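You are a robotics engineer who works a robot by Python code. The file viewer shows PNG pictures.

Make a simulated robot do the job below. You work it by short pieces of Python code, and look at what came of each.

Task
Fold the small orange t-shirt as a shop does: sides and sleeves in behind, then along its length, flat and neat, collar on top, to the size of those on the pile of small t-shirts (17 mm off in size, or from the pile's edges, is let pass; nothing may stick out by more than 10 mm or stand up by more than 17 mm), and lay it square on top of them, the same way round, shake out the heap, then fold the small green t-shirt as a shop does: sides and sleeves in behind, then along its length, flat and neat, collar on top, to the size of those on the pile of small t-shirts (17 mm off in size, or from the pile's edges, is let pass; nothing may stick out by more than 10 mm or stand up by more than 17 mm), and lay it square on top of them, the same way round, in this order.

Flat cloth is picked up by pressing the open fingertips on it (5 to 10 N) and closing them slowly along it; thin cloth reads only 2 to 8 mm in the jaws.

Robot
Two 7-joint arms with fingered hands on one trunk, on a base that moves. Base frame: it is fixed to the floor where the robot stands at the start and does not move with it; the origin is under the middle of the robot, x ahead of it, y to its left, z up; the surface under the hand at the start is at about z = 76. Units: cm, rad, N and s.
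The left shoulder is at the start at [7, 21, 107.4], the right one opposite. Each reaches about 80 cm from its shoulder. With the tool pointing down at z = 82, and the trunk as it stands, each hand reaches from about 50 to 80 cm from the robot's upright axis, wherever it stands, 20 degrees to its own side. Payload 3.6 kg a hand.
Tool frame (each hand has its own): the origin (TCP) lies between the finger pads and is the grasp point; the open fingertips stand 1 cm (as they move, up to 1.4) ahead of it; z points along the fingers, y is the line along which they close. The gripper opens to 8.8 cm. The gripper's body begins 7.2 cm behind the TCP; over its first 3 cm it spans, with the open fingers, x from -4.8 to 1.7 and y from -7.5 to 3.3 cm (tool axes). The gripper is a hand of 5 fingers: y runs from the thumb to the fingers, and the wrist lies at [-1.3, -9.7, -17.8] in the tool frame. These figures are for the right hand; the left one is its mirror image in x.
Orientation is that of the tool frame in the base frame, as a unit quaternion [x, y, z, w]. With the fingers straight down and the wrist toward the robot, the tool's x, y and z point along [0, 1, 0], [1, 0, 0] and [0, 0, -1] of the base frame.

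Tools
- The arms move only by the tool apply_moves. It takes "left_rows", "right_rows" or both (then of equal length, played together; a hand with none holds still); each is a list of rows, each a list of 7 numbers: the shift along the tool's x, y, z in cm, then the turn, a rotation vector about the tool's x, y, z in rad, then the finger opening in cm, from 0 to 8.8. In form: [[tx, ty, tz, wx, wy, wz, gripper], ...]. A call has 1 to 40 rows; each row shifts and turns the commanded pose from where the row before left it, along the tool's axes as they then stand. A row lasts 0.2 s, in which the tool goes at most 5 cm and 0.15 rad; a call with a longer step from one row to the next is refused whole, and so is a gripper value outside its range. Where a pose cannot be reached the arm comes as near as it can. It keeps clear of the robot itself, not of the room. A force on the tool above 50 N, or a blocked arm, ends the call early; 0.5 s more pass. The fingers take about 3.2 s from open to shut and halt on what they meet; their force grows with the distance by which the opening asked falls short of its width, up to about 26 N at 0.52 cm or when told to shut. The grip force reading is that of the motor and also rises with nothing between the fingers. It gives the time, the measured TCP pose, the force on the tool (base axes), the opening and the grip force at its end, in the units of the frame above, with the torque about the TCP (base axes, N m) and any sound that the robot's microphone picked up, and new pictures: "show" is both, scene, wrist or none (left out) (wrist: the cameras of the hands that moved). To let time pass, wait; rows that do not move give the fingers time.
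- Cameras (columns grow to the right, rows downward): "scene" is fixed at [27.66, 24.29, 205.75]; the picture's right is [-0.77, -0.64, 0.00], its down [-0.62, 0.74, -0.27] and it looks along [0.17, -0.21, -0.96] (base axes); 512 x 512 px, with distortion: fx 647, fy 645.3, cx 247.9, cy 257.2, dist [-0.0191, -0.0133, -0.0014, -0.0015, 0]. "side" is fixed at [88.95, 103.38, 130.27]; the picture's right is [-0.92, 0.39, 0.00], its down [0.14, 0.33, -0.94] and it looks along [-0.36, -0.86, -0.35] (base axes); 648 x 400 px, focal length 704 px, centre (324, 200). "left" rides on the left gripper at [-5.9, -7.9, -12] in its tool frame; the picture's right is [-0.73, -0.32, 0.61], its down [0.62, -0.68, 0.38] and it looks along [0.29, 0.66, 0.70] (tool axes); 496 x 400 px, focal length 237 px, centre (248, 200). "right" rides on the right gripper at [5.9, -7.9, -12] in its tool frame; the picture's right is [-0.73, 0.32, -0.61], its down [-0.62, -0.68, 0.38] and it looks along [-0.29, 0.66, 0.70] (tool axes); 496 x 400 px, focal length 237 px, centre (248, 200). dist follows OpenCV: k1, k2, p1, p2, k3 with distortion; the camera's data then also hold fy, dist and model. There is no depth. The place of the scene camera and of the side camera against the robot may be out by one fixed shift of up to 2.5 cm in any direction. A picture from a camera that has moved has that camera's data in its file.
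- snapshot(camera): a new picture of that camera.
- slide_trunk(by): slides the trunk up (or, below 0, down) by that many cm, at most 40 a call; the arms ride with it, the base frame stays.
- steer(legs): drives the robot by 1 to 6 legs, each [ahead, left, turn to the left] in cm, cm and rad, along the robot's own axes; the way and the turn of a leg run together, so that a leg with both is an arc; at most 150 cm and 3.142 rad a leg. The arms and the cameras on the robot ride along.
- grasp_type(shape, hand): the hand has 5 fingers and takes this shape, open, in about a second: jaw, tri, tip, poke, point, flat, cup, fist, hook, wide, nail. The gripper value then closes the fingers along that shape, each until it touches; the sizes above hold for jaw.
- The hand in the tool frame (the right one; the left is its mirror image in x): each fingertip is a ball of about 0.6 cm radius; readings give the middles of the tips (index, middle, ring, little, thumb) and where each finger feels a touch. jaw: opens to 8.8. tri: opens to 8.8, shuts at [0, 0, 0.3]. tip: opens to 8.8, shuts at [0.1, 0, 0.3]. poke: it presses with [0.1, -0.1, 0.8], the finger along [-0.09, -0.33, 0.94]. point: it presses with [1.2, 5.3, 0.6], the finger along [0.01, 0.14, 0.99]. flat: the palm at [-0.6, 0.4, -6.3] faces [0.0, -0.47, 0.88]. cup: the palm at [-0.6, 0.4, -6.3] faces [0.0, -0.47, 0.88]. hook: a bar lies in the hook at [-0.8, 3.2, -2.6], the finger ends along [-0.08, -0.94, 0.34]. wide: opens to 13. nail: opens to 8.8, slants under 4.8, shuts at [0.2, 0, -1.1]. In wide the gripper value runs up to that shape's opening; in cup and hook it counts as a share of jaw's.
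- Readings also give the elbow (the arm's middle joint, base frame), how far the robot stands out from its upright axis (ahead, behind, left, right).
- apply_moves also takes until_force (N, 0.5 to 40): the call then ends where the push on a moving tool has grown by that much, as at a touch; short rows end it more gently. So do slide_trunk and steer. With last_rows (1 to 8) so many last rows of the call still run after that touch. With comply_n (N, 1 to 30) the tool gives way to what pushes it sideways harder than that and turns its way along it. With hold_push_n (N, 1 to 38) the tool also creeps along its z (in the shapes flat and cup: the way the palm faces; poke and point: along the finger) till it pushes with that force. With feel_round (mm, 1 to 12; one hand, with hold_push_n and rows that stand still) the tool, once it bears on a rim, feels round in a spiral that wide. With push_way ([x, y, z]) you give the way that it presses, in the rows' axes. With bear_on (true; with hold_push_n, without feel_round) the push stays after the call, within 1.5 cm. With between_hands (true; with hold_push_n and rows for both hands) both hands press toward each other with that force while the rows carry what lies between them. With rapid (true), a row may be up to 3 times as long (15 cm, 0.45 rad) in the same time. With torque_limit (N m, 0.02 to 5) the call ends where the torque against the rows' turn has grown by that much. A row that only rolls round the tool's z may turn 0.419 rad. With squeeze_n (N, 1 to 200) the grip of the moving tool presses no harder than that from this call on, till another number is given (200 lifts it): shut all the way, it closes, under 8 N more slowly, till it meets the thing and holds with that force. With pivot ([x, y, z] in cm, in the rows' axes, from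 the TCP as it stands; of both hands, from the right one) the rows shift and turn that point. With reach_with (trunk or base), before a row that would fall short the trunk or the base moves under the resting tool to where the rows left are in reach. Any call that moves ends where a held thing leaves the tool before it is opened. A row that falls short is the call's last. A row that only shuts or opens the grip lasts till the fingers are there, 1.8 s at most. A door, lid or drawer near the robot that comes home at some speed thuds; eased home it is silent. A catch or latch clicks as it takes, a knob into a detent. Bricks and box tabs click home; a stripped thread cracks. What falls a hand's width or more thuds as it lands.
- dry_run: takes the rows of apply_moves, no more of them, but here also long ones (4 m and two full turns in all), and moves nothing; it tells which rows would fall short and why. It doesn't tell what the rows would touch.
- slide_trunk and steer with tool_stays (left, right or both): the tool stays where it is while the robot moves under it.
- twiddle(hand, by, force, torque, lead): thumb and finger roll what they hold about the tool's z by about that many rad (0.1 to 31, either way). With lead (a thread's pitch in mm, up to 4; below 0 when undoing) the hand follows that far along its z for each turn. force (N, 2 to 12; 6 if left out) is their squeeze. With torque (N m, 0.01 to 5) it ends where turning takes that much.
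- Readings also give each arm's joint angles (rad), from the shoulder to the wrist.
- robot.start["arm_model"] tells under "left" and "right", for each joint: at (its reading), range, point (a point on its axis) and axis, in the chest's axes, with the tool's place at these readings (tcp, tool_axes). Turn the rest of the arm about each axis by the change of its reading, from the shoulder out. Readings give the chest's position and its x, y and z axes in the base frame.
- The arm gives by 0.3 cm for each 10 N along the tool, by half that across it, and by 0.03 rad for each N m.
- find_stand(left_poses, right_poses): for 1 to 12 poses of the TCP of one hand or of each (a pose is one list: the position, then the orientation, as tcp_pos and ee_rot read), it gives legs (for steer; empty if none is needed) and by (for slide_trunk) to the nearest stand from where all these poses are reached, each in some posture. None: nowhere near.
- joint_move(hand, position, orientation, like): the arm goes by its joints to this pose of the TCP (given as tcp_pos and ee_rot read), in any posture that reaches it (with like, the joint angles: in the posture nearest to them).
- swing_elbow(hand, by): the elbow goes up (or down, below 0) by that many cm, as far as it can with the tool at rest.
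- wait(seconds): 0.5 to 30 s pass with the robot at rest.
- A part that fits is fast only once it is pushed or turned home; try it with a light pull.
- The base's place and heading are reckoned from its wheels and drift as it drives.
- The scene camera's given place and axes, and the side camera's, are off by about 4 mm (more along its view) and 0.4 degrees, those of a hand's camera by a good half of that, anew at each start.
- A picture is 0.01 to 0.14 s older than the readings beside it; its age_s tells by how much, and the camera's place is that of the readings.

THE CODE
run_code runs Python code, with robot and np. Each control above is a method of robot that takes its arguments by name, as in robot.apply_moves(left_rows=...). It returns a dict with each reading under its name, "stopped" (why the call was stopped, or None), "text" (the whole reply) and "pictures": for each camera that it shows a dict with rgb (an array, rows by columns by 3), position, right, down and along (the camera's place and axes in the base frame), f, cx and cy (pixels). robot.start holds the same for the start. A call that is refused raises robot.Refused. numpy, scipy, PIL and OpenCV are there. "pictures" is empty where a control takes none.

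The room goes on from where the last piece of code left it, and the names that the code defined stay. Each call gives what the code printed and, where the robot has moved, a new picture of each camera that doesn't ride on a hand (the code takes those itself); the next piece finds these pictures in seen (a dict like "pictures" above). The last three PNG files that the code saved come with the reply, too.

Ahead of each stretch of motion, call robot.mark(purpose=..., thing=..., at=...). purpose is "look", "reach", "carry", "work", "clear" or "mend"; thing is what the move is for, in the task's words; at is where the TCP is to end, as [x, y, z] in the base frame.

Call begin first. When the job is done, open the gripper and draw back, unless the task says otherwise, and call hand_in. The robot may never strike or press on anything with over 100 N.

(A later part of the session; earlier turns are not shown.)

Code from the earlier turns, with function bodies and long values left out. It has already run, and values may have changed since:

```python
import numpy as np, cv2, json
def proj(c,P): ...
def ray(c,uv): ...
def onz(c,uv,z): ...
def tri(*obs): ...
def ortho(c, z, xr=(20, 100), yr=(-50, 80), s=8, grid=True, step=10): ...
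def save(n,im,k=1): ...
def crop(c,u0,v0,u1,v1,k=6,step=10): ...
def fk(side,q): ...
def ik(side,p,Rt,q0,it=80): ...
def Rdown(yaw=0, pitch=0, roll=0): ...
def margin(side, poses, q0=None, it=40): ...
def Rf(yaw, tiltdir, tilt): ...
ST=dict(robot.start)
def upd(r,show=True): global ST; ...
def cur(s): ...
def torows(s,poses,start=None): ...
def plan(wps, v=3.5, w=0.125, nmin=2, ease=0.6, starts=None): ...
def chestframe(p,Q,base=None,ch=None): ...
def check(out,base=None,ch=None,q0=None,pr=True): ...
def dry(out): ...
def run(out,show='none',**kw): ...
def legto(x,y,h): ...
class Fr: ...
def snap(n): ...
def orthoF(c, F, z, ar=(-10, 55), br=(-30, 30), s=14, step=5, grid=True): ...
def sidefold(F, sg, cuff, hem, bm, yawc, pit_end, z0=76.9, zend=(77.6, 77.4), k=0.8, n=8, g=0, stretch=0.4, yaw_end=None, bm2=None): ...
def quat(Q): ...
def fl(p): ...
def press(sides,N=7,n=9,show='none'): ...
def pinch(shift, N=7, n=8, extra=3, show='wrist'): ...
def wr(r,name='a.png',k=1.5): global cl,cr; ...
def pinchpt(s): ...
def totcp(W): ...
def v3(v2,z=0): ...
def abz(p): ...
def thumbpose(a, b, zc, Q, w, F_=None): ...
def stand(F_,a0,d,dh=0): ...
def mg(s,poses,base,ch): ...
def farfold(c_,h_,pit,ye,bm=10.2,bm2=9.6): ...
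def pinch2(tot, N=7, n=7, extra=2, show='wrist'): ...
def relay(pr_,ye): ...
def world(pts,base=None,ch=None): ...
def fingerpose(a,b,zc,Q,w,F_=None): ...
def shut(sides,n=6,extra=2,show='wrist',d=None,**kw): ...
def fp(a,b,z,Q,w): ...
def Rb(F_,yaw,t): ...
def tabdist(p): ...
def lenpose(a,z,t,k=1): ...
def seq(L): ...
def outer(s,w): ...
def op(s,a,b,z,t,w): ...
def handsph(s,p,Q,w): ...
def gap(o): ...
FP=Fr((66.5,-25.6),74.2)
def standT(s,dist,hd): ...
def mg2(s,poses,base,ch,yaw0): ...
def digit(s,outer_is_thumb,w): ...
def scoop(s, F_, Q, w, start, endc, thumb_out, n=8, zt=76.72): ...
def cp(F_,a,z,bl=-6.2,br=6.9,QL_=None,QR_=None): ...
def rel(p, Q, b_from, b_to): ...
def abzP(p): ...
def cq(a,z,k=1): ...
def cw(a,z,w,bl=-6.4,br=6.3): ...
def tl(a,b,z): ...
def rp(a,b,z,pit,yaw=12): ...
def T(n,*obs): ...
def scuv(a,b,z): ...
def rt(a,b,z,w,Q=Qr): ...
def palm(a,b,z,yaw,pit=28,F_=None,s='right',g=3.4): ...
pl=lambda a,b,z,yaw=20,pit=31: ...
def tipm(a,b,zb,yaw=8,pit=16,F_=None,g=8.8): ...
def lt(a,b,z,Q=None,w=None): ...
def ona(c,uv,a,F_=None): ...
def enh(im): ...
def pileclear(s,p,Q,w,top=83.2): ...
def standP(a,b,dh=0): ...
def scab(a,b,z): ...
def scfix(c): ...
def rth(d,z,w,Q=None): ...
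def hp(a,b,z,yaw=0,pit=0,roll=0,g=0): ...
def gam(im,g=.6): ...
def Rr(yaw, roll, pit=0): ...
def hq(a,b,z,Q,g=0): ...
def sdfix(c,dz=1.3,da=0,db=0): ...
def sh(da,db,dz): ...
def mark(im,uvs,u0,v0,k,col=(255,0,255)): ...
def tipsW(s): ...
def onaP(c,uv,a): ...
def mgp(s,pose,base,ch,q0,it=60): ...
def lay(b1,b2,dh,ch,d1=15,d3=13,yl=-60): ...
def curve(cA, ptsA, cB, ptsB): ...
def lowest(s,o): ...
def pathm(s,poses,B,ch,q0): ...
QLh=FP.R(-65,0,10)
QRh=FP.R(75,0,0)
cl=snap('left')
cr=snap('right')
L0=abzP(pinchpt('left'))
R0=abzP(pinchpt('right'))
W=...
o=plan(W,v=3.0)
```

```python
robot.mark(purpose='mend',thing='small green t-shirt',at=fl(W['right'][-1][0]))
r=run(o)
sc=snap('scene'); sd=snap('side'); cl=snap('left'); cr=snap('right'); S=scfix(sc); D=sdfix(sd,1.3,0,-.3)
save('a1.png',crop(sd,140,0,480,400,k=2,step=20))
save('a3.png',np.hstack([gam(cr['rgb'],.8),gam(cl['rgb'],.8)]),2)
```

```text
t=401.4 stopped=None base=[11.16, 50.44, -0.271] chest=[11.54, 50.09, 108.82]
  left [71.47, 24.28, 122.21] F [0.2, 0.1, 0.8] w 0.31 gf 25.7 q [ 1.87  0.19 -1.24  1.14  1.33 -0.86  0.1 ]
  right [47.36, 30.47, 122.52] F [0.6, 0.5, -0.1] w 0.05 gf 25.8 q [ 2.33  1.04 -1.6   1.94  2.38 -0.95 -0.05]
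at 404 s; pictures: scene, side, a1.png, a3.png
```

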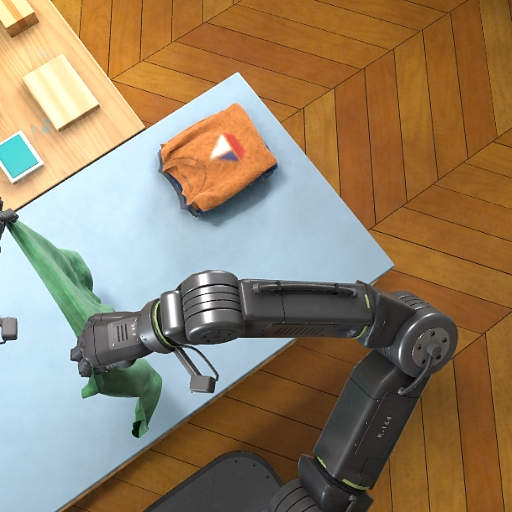

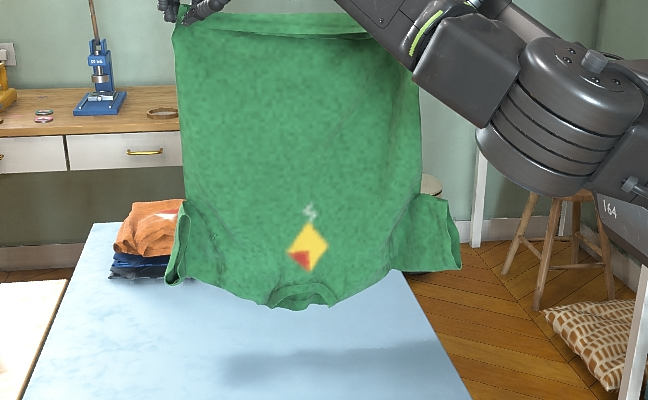

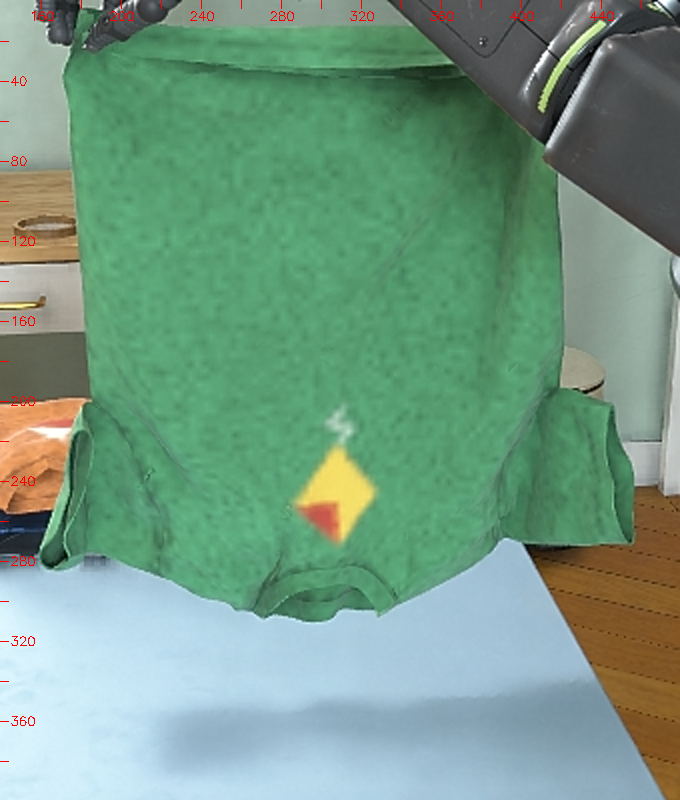

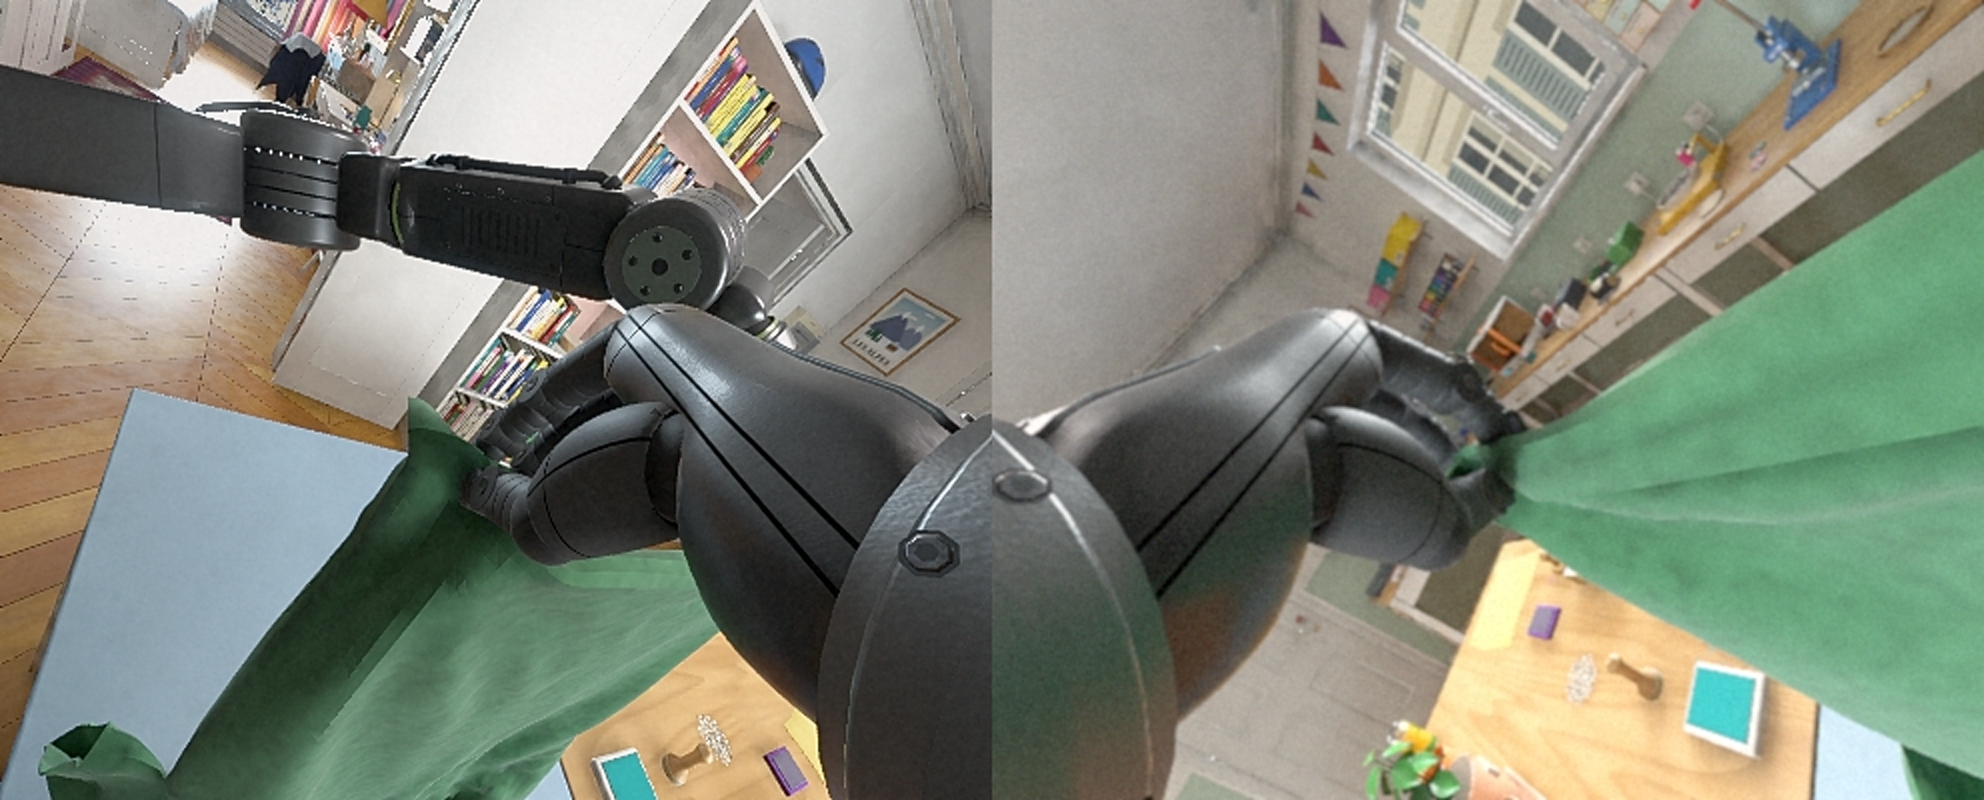

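```python
print([abzP(onaP(D,(305,309),a_)).round(1) for a_ in (45,48,51)])
B=standP(37.3,-66.3); leg=legto(*B); leg=[leg[0]*.985,leg[1]*.985,leg[2]]; print(leg)
robot.mark(purpose='carry',thing='small green t-shirt',at=fl(FP.P(28,-25.5,122.5)))
r=upd(robot.steer(legs=[leg]))
bs=ST['robot x, y, heading']; print(FP.ab(np.r_[bs[:2],0]),np.degrees(bs[2])-FP.h)
print(abzP(pinchpt('left')),abzP(pinchpt('right')))
sc=snap('scene'); sd=snap('side'); cl=snap('left'); cr=snap('right'); S=scfix(sc); D=sdfix(sd,1.3,0,-.3)
save('a1.png',crop(sd,90,0,430,330,k=3,step=20))
save('a2.png',crop(sc,60,60,300,400,k=3,step=20))
```

```text
[array([ 45. , -21.7,  83.1]), array([ 48. , -21.5,  84.8]), array([ 51. , -21.2,  86.5])]
[7.489739530666624, -20.50499196223035, -0.0047620218151039895]
t=406.9 stopped=None base=[13.38, 28.12, -0.268] chest=[13.37, 27.62, 108.82]
  left [73.28, 1.61, 122.12] F [0.7, 0.7, 1.3] w 0.31 gf 25.6 q [ 1.87  0.19 -1.24  1.14  1.33 -0.86  0.1 ]
  right [49.17, 7.89, 122.48] F [0.8, 0.9, 0.2] w 0.05 gf 26.2 q [ 2.33  1.04 -1.6   1.94  2.38 -0.95 -0.05]
[ 37.23 -65.74] 0.4447310904939332
[ 27.61  -0.59 122.44] [ 27.99 -25.54 122.72]
at 410 s; pictures: scene, side, a1.png, a2.png
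```

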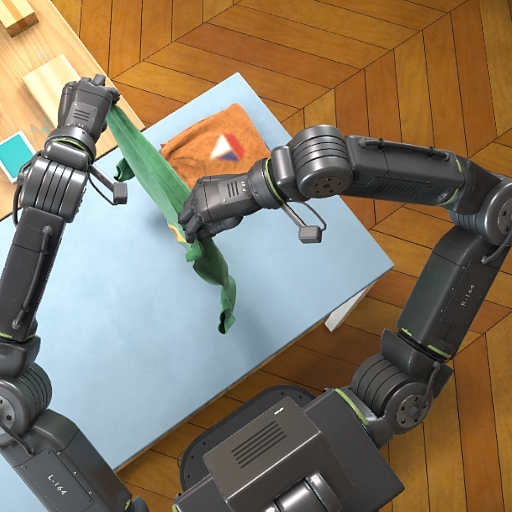

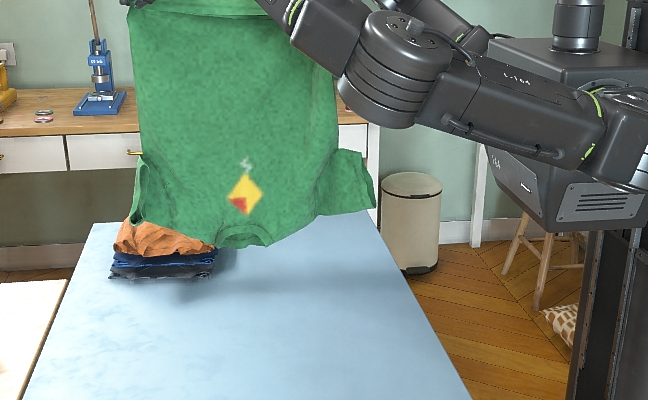

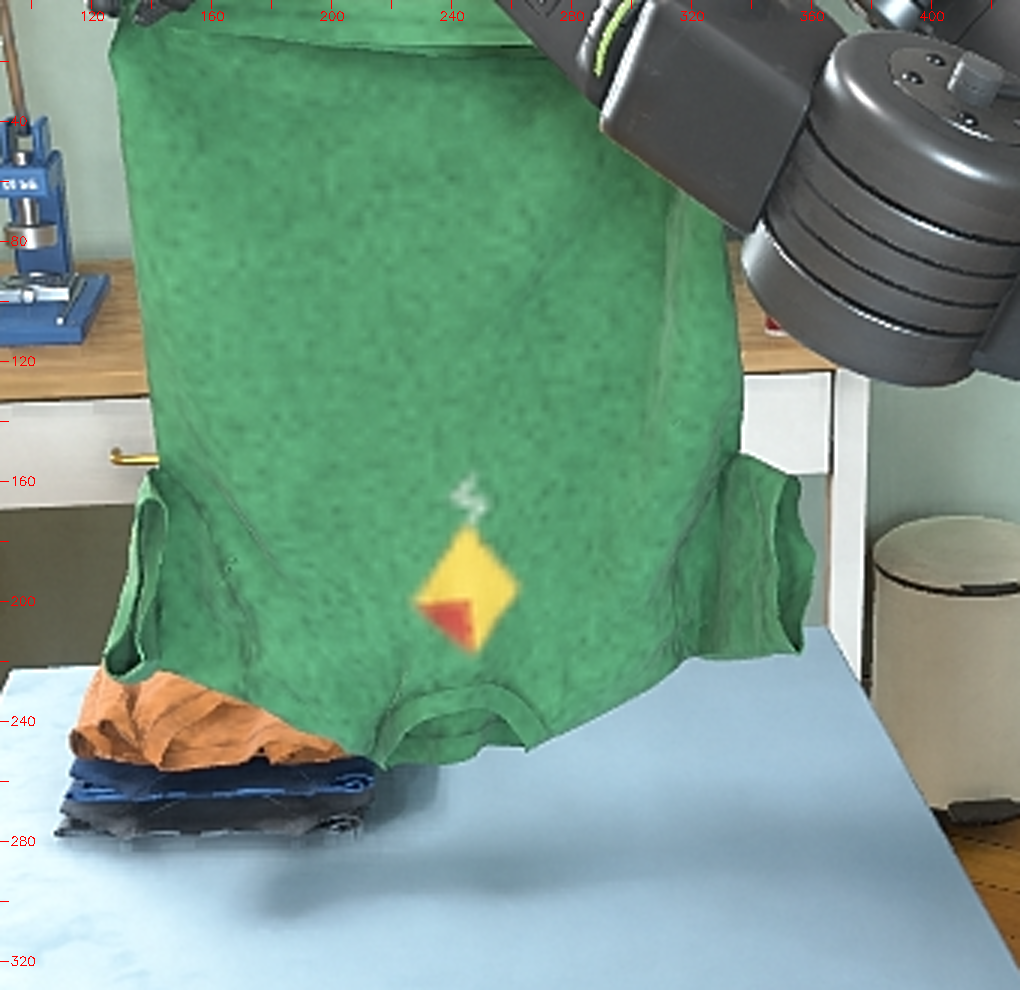

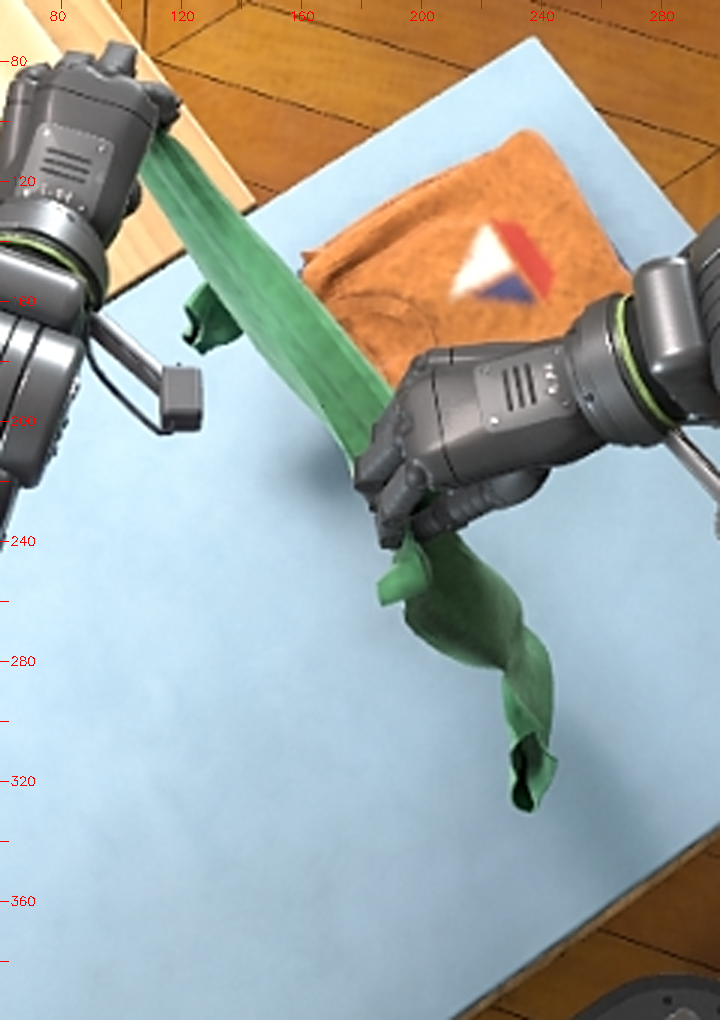

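```python
T('far cuff top',(D,(132,226)),(S,(127,177)))
T('far cuff low',(D,(140,157)),(S,(128,156)))
T('near cuff top',(D,(357,218)),(S,(236,329)))
T('near cuff low',(D,(355,159)),(S,(236,305)))
for uv in ((217,255),(266,249),(160,226),(320,219)): print([abzP(onaP(D,uv,a_)).round(1) for a_ in (25,27,29)])
```

```text
far cuff top [28.26  2.62 89.56] [0.5 0.5]
far cuff low [ 26.79   0.85 100.13] [0.28 0.28]
near cuff top [ 27.22 -33.1   88.61] [1.19 1.19]
near cuff low [ 25.89 -31.98  98.31] [0.32 0.32]
[array([25. , -9.3, 82.7]), array([27. , -9.4, 83.6]), array([29. , -9.5, 84.5])]
[array([ 25. , -17.3,  83.3]), array([ 27. , -17.2,  84.2]), array([ 29. , -17.2,  85.1])]
[array([25. , -0.7, 88.2]), array([27., -1., 89.]), array([29. , -1.2, 89.9])]
[array([ 25. , -26.2,  88.1]), array([ 27., -26.,  89.]), array([ 29. , -25.7,  89.8])]
at 410 s; pictures: none, as the robot has not moved
```

```python
W={'left':[hp(30.5,1.2,116,-55,28,15),hp(34.5,1.4,109.5,-57,25,15),hp(41,-1.4,106.8,-59,22,13),hp(47,-2.0,102,-61,18,12)],
   'right':[hp(30.7,-23.8,116,65,19,8),hp(34.7,-23.6,109.8,68,14,8),hp(41.2,-26.4,107.3,70,11,7),hp(47.2,-27,102.3,72,8,6)]}
o=plan(W,v=2.2); check(o); dry(o); print(gap(o).min(),len(o['left']))
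robot.mark(purpose='carry',thing='small green t-shirt',at=fl(W['right'][-1][0]))
r=run(o)
sc=snap('scene'); sd=snap('side'); cl=snap('left'); cr=snap('right'); S=scfix(sc); D=sdfix(sd,1.3,0,-.3)
save('a1.png',crop(sd,60,100,440,400,k=3,step=20))
save('a2.png',orthoF(S,FP,76.3,(15,60),(-42,18),s=14))
save('a3.png',np.hstack([gam(cr['rgb'],.8),gam(cl['rgb'],.8)]),2)
```

```text
left 16 min margin 0.56 at 15 end q [ 1.51  0.72 -1.27  1.51  1.62 -0.85 -0.36]
right 16 min margin 0.39 at 2 end q [ 1.81  0.47 -1.51  2.03  1.65 -0.86  0.42]
every row is in reach
left fingertips at the last pose, as now bent (base frame): [[76.3, 19.9, 101.6], [78.4, 20.0, 102.1], [79.5, 21.1, 102.4], [80.4, 21.6, 103.6], [77.3, 20.5, 102.0]]
right fingertips at the last pose, as now bent (base frame): [[53.3, 28.1, 101.9], [54.2, 26.8, 101.9], [55.0, 25.6, 102.0], [56.2, 24.9, 102.9], [52.8, 27.0, 102.3]]
6.08412892194601 16
t=416.3 stopped=None base=[13.38, 28.12, -0.266] chest=[13.43, 27.88, 108.82]
  left [77.21, 20.86, 101.84] F [0.2, 0.0, 1.1] w 0.31 gf 25.9 q [ 1.49  0.72 -1.22  1.51  1.6  -0.88 -0.37]
  right [53.0, 26.77, 102.22] F [0.7, 0.4, 0.1] w 0.03 gf 26.1 q [ 2.2   0.41 -1.92  2.02  1.97 -0.5   0.28]
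at 416 s; pictures: scene, side, a1.png, a2.png, a3.png
```

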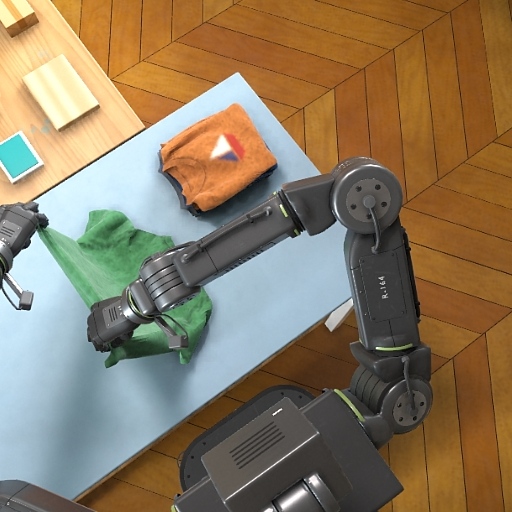

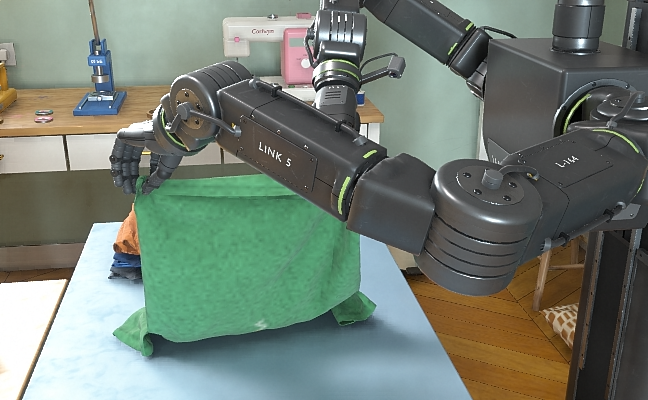

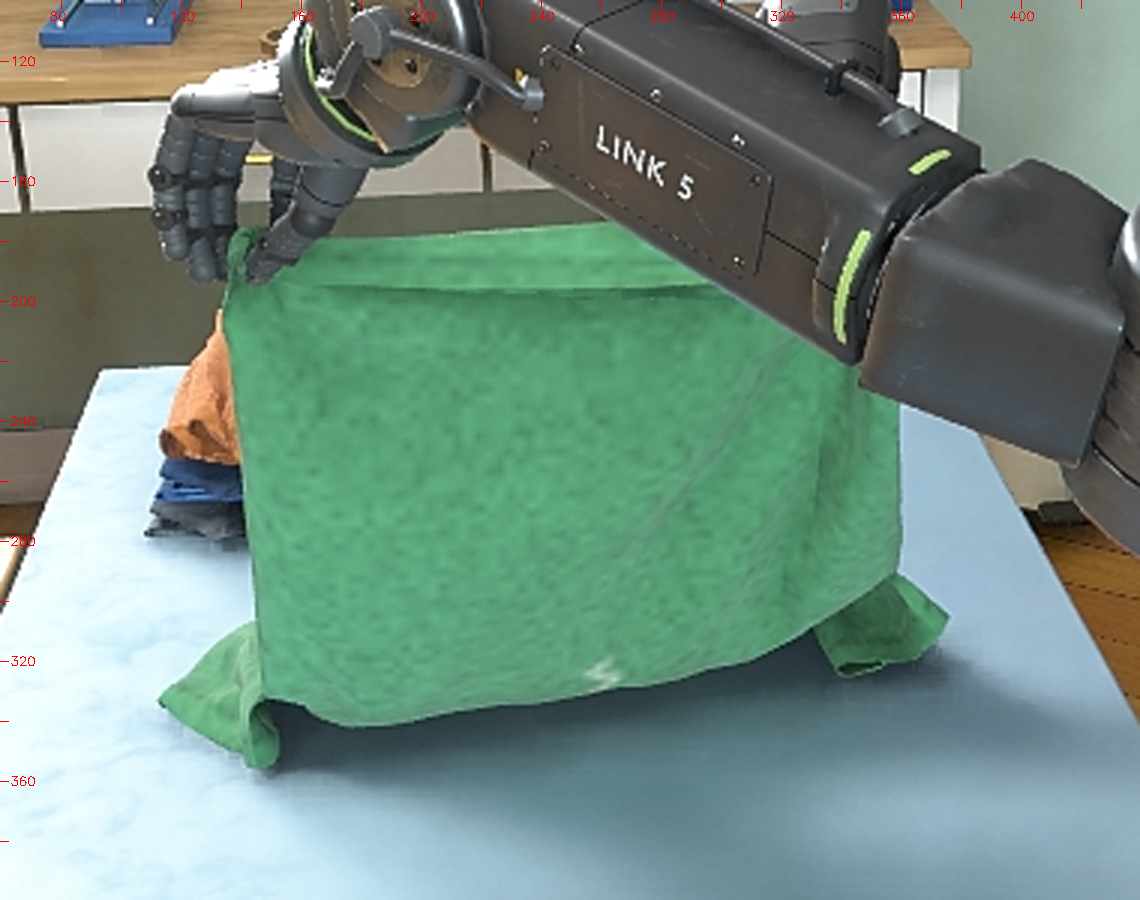

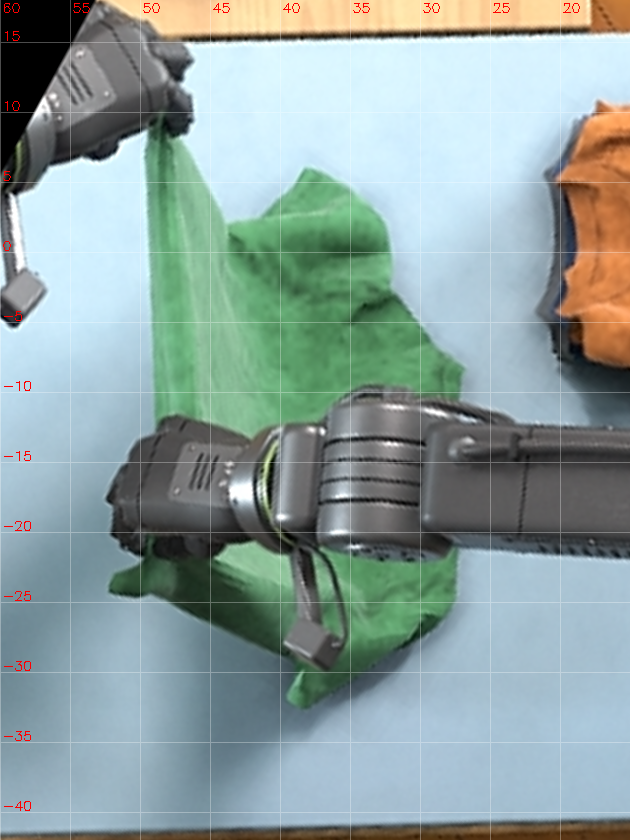

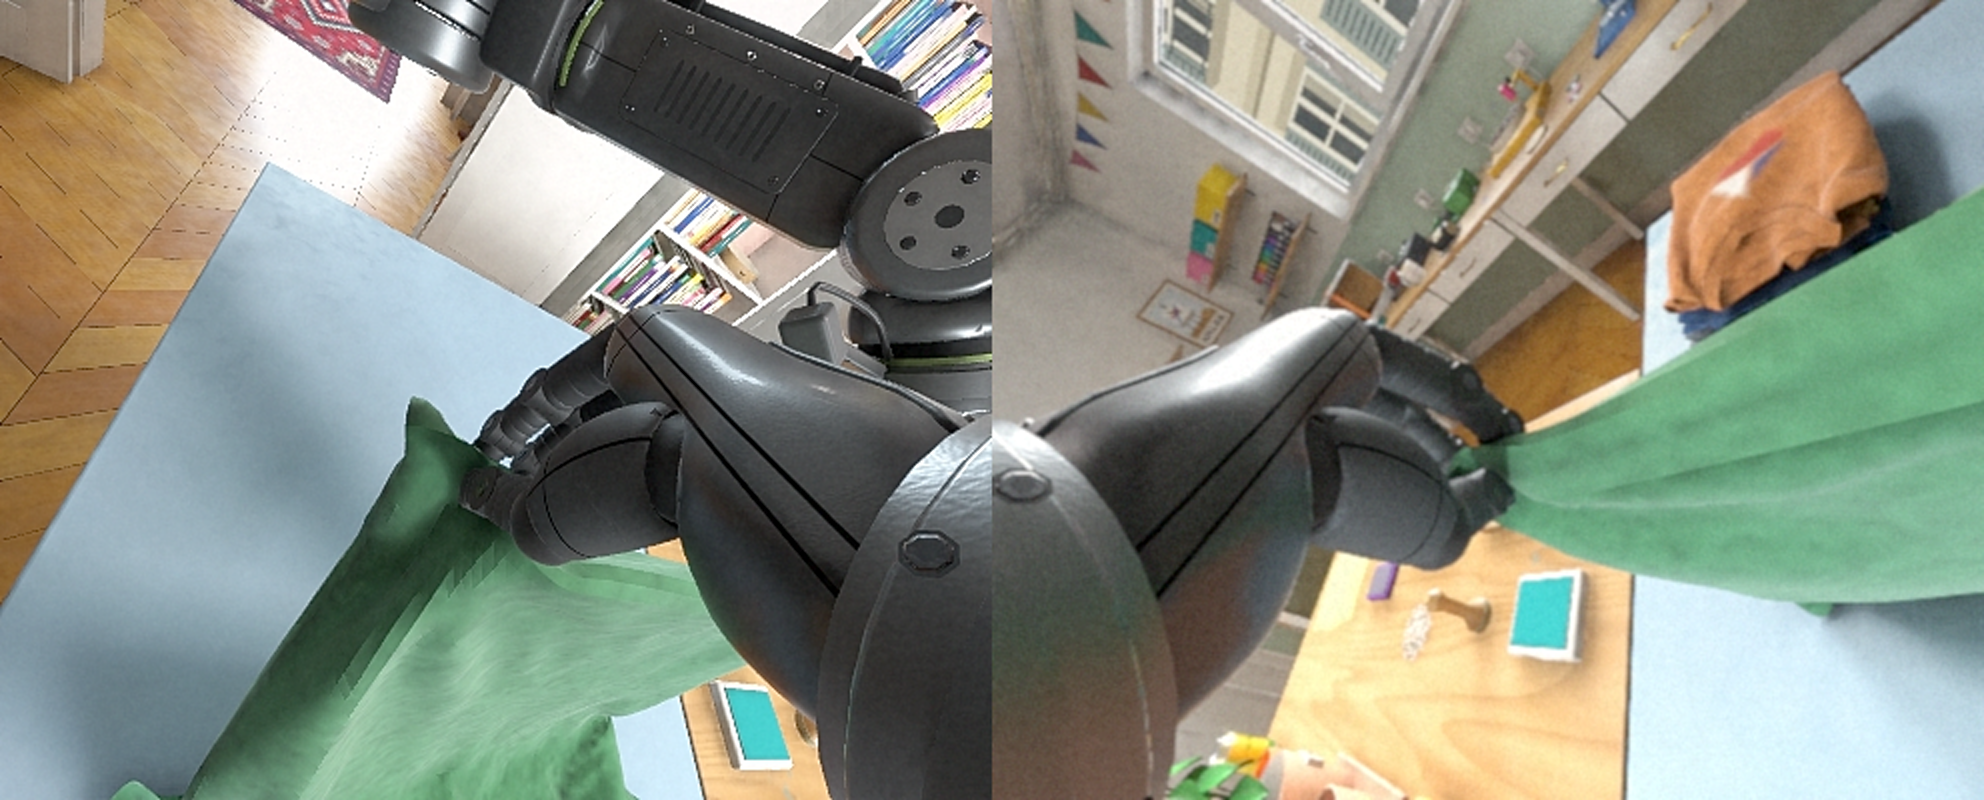

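```python
W={'left':[hp(51.5,1.2,100,-58,18,14),hp(60,1.2,90,-58,10,15),hp(66.5,0.6,81.5,-58,6,15),hp(69.5,0.3,77.8,-58,5,15)],
   'right':[hp(51.7,-23.8,100.8,72,6,6),hp(60,-23.8,90,74,2,4),hp(66.5,-24.4,81.5,75,0,2),hp(69.5,-24.8,77.8,75,0,0)]}
o=plan(W,v=2.2); check(o); dry(o); print(gap(o).min(),len(o['left']),lowest('left',o),lowest('right',o))
```

```text
left 18 min margin 0.54 at 0 end q [ 1.06  0.79 -1.09  0.99  1.76 -0.85 -1.2 ]
right 18 min margin -0.45 at 17 end q [ 1.18 -0.38 -1.57  1.01  1.1  -0.87  0.15]
right hand would fall short: row 18 (row 18: the arm would meet the robot's body; short by 0.4 cm and 0.0 rad; the last pose is in reach with the trunk moved by -5.0 cm; with reach_with the robot looks for a place from which the rows are in reach)
left fingertips at the last pose, as now bent (base frame): [[84.8, 40.9, 77.4], [86.9, 41.0, 77.9], [87.9, 42.0, 78.5], [88.9, 42.3, 79.8], [85.7, 41.4, 77.9]]
right fingertips at the last pose, as now bent (base frame): [[61.5, 48.8, 77.3], [62.5, 47.5, 77.6], [63.4, 46.4, 77.8], [64.6, 45.9, 78.8], [61.1, 47.6, 77.8]]
5.227927611929263 18 76.57863288237202 76.69999999999999
at 416 s; pictures: scene, side
```

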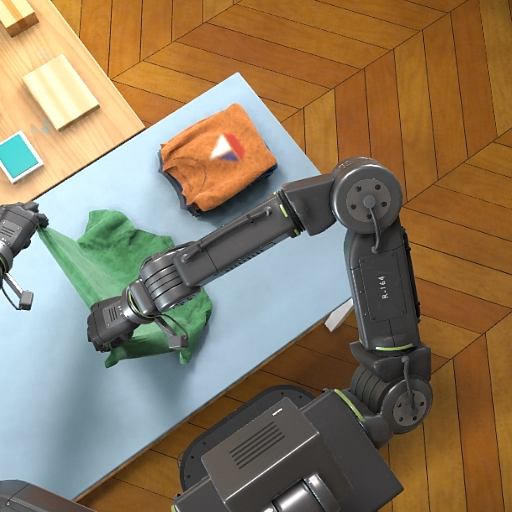

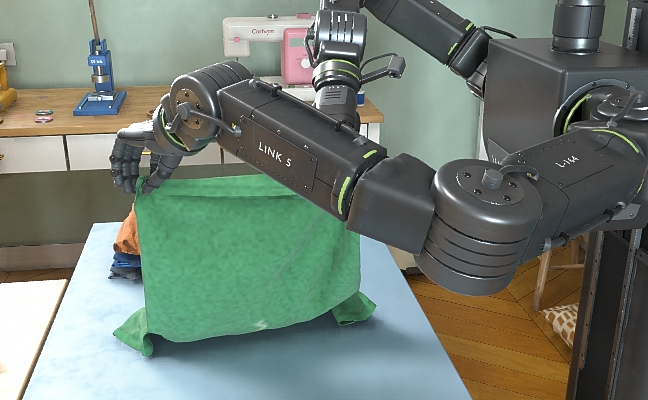

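```python
B=standP(53,-65.5); leg=legto(*B); print(leg)
robot.mark(purpose='carry',thing='small green t-shirt',at=fl(W['right'][-1][0]))
r=upd(robot.steer(legs=[leg],tool_stays='both'))
bs=ST['robot x, y, heading']; print(FP.ab(np.r_[bs[:2],0]),np.degrees(bs[2])-FP.h)
print(abzP(pinchpt('left')),abzP(pinchpt('right')))
W={'left':[hp(51.5,1.2,100,-60,18,13),hp(60,1.2,90,-62,10,12),hp(66.5,0.6,81.5,-64,4,11),hp(69,0.3,77.8,-65,2,10)],
   'right':[hp(51.7,-23.8,100.8,72,6,6),hp(60,-23.8,90,74,2,4),hp(66.5,-24.4,81.5,75,0,2),hp(69,-24.8,77.8,75,0,0)]}
o=plan(W,v=2.2); check(o); d=dry(o); print(gap(o).min(),len(o['left']),lowest('left',o),lowest('right',o))
if 'every row' in d['text']:
    r=run(o)
    sc=snap('scene'); sd=snap('side'); cl=snap('left'); cr=snap('right'); S=scfix(sc); D=sdfix(sd,1.3,0,-.3)
    save('a2.png',orthoF(S,FP,76.3,(15,80),(-42,18),s=14))
    save('a3.png',np.hstack([gam(cr['rgb'],.8),gam(cl['rgb'],.8)]),2)
```

```text
[0.3169018266700022, 15.771879822542031, -0.009762021815103994]
t=420.3 stopped=None base=[17.53, 42.94, -0.271] chest=[18.01, 43.06, 108.84]
  left [77.25, 20.87, 101.83] F [0.4, 0.3, 0.8] w 0.31 gf 26.1 q [ 1.56  0.37 -1.33  1.41  1.33 -0.83 -0.01]
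  right [53.02, 26.88, 102.19] F [1.4, 0.1, 0.2] w 0.03 gf 26.5 q [ 2.13  0.96 -1.86  2.22  2.1  -0.75 -0.11]
[ 52.62 -65.78] 0.2728437519546869
[ 47.14  -2.03 102.02] [ 47.39 -27.08 102.28]
left 18 min margin 0.55 at 17 end q [ 1.17  0.57 -1.28  1.05  1.65 -0.86 -0.91]
right 18 min margin 0.33 at 0 end q [ 1.26  0.16 -1.65  1.69  1.05 -0.86  0.33]
every row is in reach
left fingertips at the last pose, as now bent (base frame): [[84.5, 40.7, 77.4], [86.6, 40.6, 77.6], [87.8, 41.4, 78.2], [88.9, 41.5, 79.4], [85.5, 41.1, 77.9]]
right fingertips at the last pose, as now bent (base frame): [[61.3, 48.4, 77.3], [62.3, 47.1, 77.6], [63.2, 46.0, 77.8], [64.4, 45.6, 78.8], [60.9, 47.3, 77.8]]
6.186493950463125 18 76.616387235108 76.69999999999999
t=424.3 stopped=None base=[17.52, 42.93, -0.271] chest=[18.1, 43.26, 108.84]
  left [85.51, 41.46, 77.74] F [-0.2, 0.2, 0.3] w 0.31 gf 26.3 q [ 1.19  0.6  -1.32  1.09  1.67 -0.84 -0.88]
  right [61.12, 47.2, 77.81] F [1.0, -0.3, 0.2] w 0.03 gf 26.1 q [ 1.62  0.05 -2.05  1.7   1.17 -0.51  0.61]
at 425 s; pictures: scene, side, a2.png, a3.png
```

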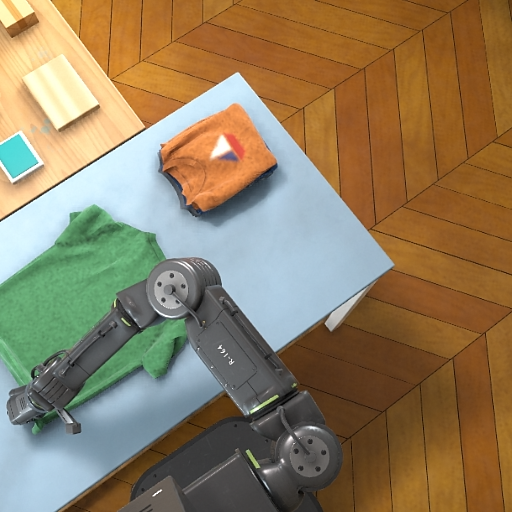

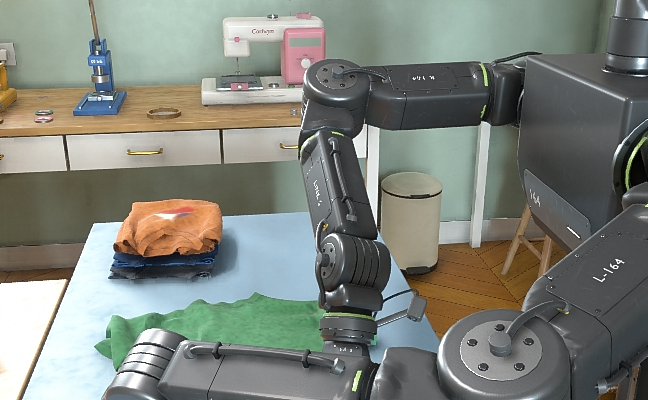

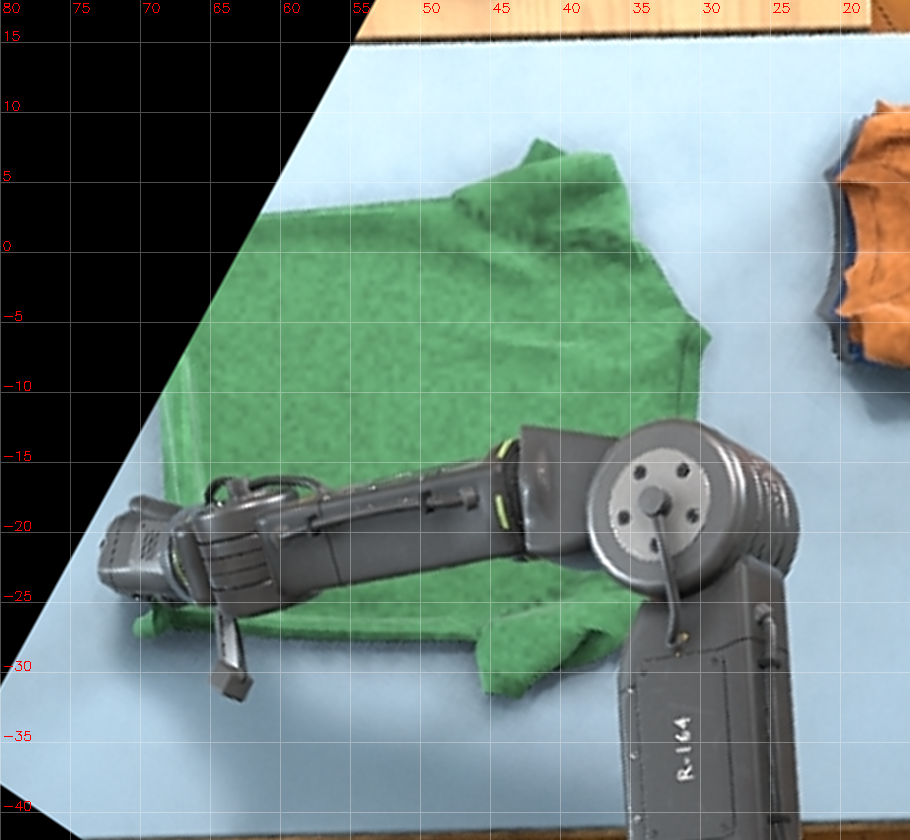

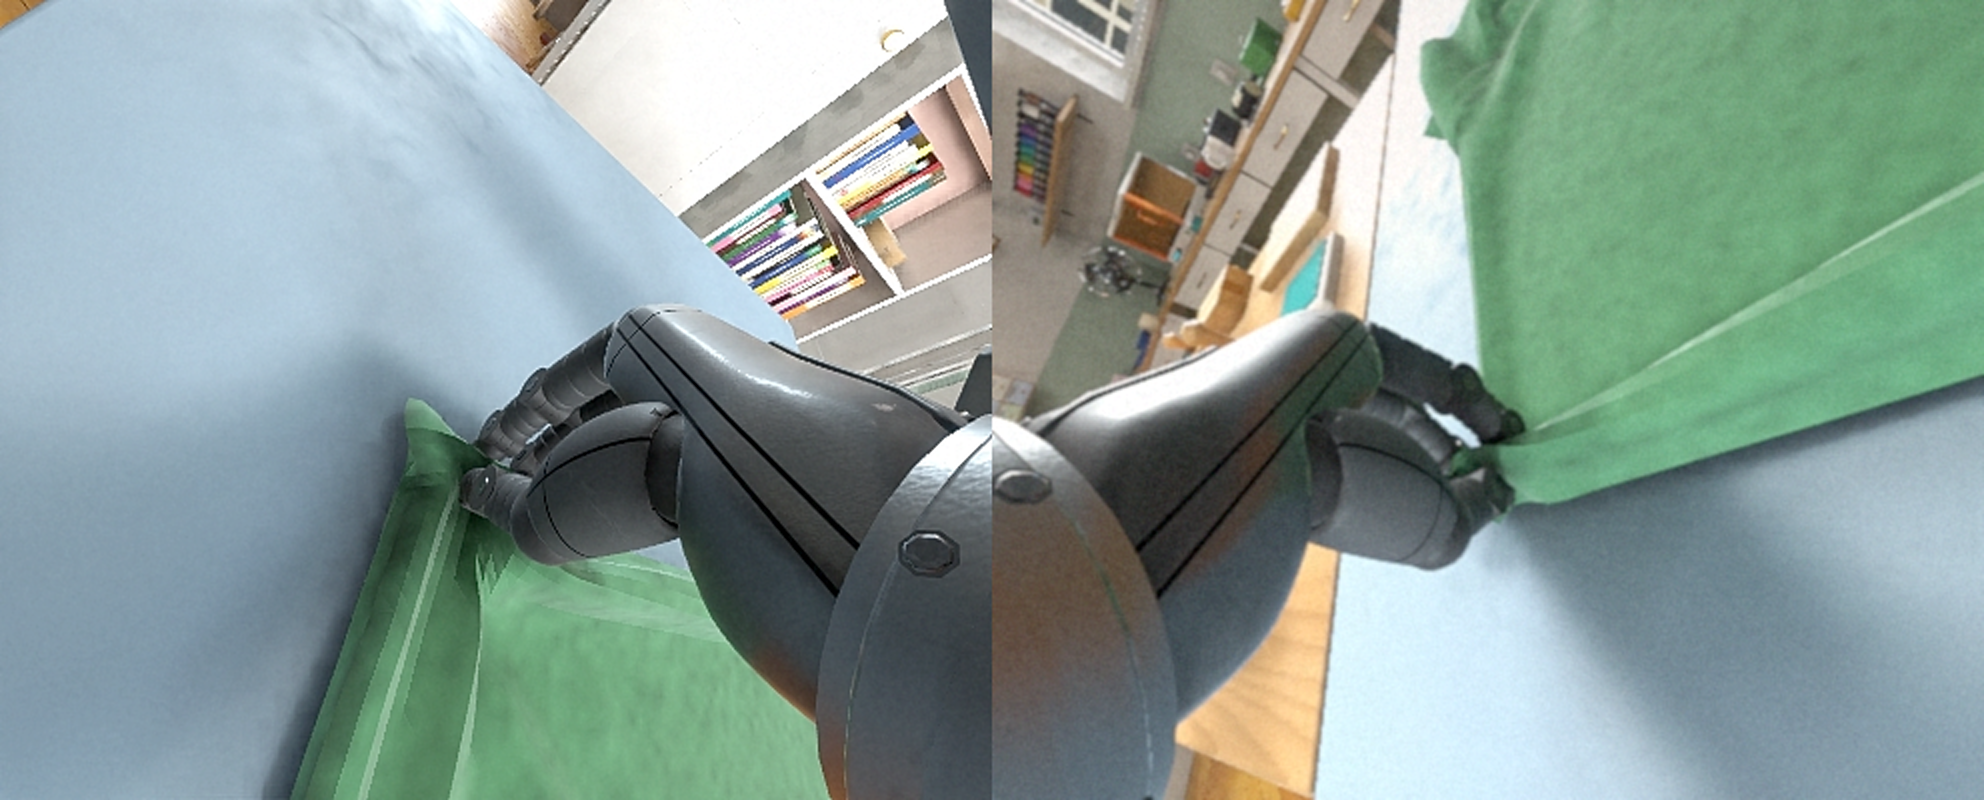

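```python
pL,QL=cur('left'); pR,QR=cur('right')
yL,yR=QL[:,1],QR[:,1]
pL2=pL+sh(.5,0,0); pL2[2]=77.25; pR2=pR+sh(.5,0,0); pR2[2]=77.25
W={'left':[(pL2,QL,0),(pL2-yL*2.0,QL,4),(pL2-yL*2.6+[0,0,2],QL,4.5),(FP.P(70,0,87),FP.R(-25,8,5),4.5)],
   'right':[(pR2,QR,0),(pR2+yR*2.0,QR,4),(pR2+yR*2.6+[0,0,2],QR,4.5),(FP.P(62,-20,89),FP.R(45,0,0),4.5)]}
o=plan(W,v=2.5); check(o); d=dry(o); print(gap(o).min(),len(o['left']),lowest('left',o),lowest('right',o))
robot.mark(purpose='clear',thing='small green t-shirt',at=fl(W['right'][-1][0]))
r=run(o)
sc=snap('scene'); sd=snap('side'); cl=snap('left'); cr=snap('right'); S=scfix(sc); D=sdfix(sd,1.3,0,-.3)
save('a2.png',orthoF(S,FP,76.3,(15,80),(-42,18),s=14))
save('a3.png',np.hstack([gam(cr['rgb'],.8),gam(cl['rgb'],.8)]),2)
```

```text
left 17 min margin 0.52 at 9 end q [ 1.31  0.73 -1.36  1.49  1.02 -0.88  0.4 ]
right 17 min margin 0.41 at 14 end q [ 1.66  0.3  -1.73  1.9   1.07 -1.    1.  ]
every row is in reach
left fingertips at the last pose, as now bent (base frame): [[85.2, 40.5, 86.8], [86.9, 41.7, 86.9], [87.3, 43.2, 87.3], [88.1, 44.1, 88.4], [85.8, 41.5, 87.2]]
right fingertips at the last pose, as now bent (base frame): [[64.9, 40.4, 88.4], [65.0, 38.8, 88.7], [65.3, 37.4, 88.9], [66.0, 36.4, 89.9], [63.9, 39.7, 88.9]]
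3.6316906994258615 17 76.0633540250631 76.12295077046306
t=428.7 stopped=None base=[17.52, 42.93, -0.271] chest=[18.08, 43.24, 108.88]
  left [85.56, 41.73, 87.05] F [0.1, 0.6, 0.1] w 4.29 gf 0.1 q [ 1.33  0.74 -1.38  1.51  1.02 -0.87  0.42]
  right [64.07, 39.4, 88.95] F [0.5, 0.4, 0.2] w 4.37 gf 0.0 q [ 1.83  0.27 -1.9   1.91  1.12 -0.85  1.1 ]
at 429 s; pictures: scene, side, a2.png, a3.png
```

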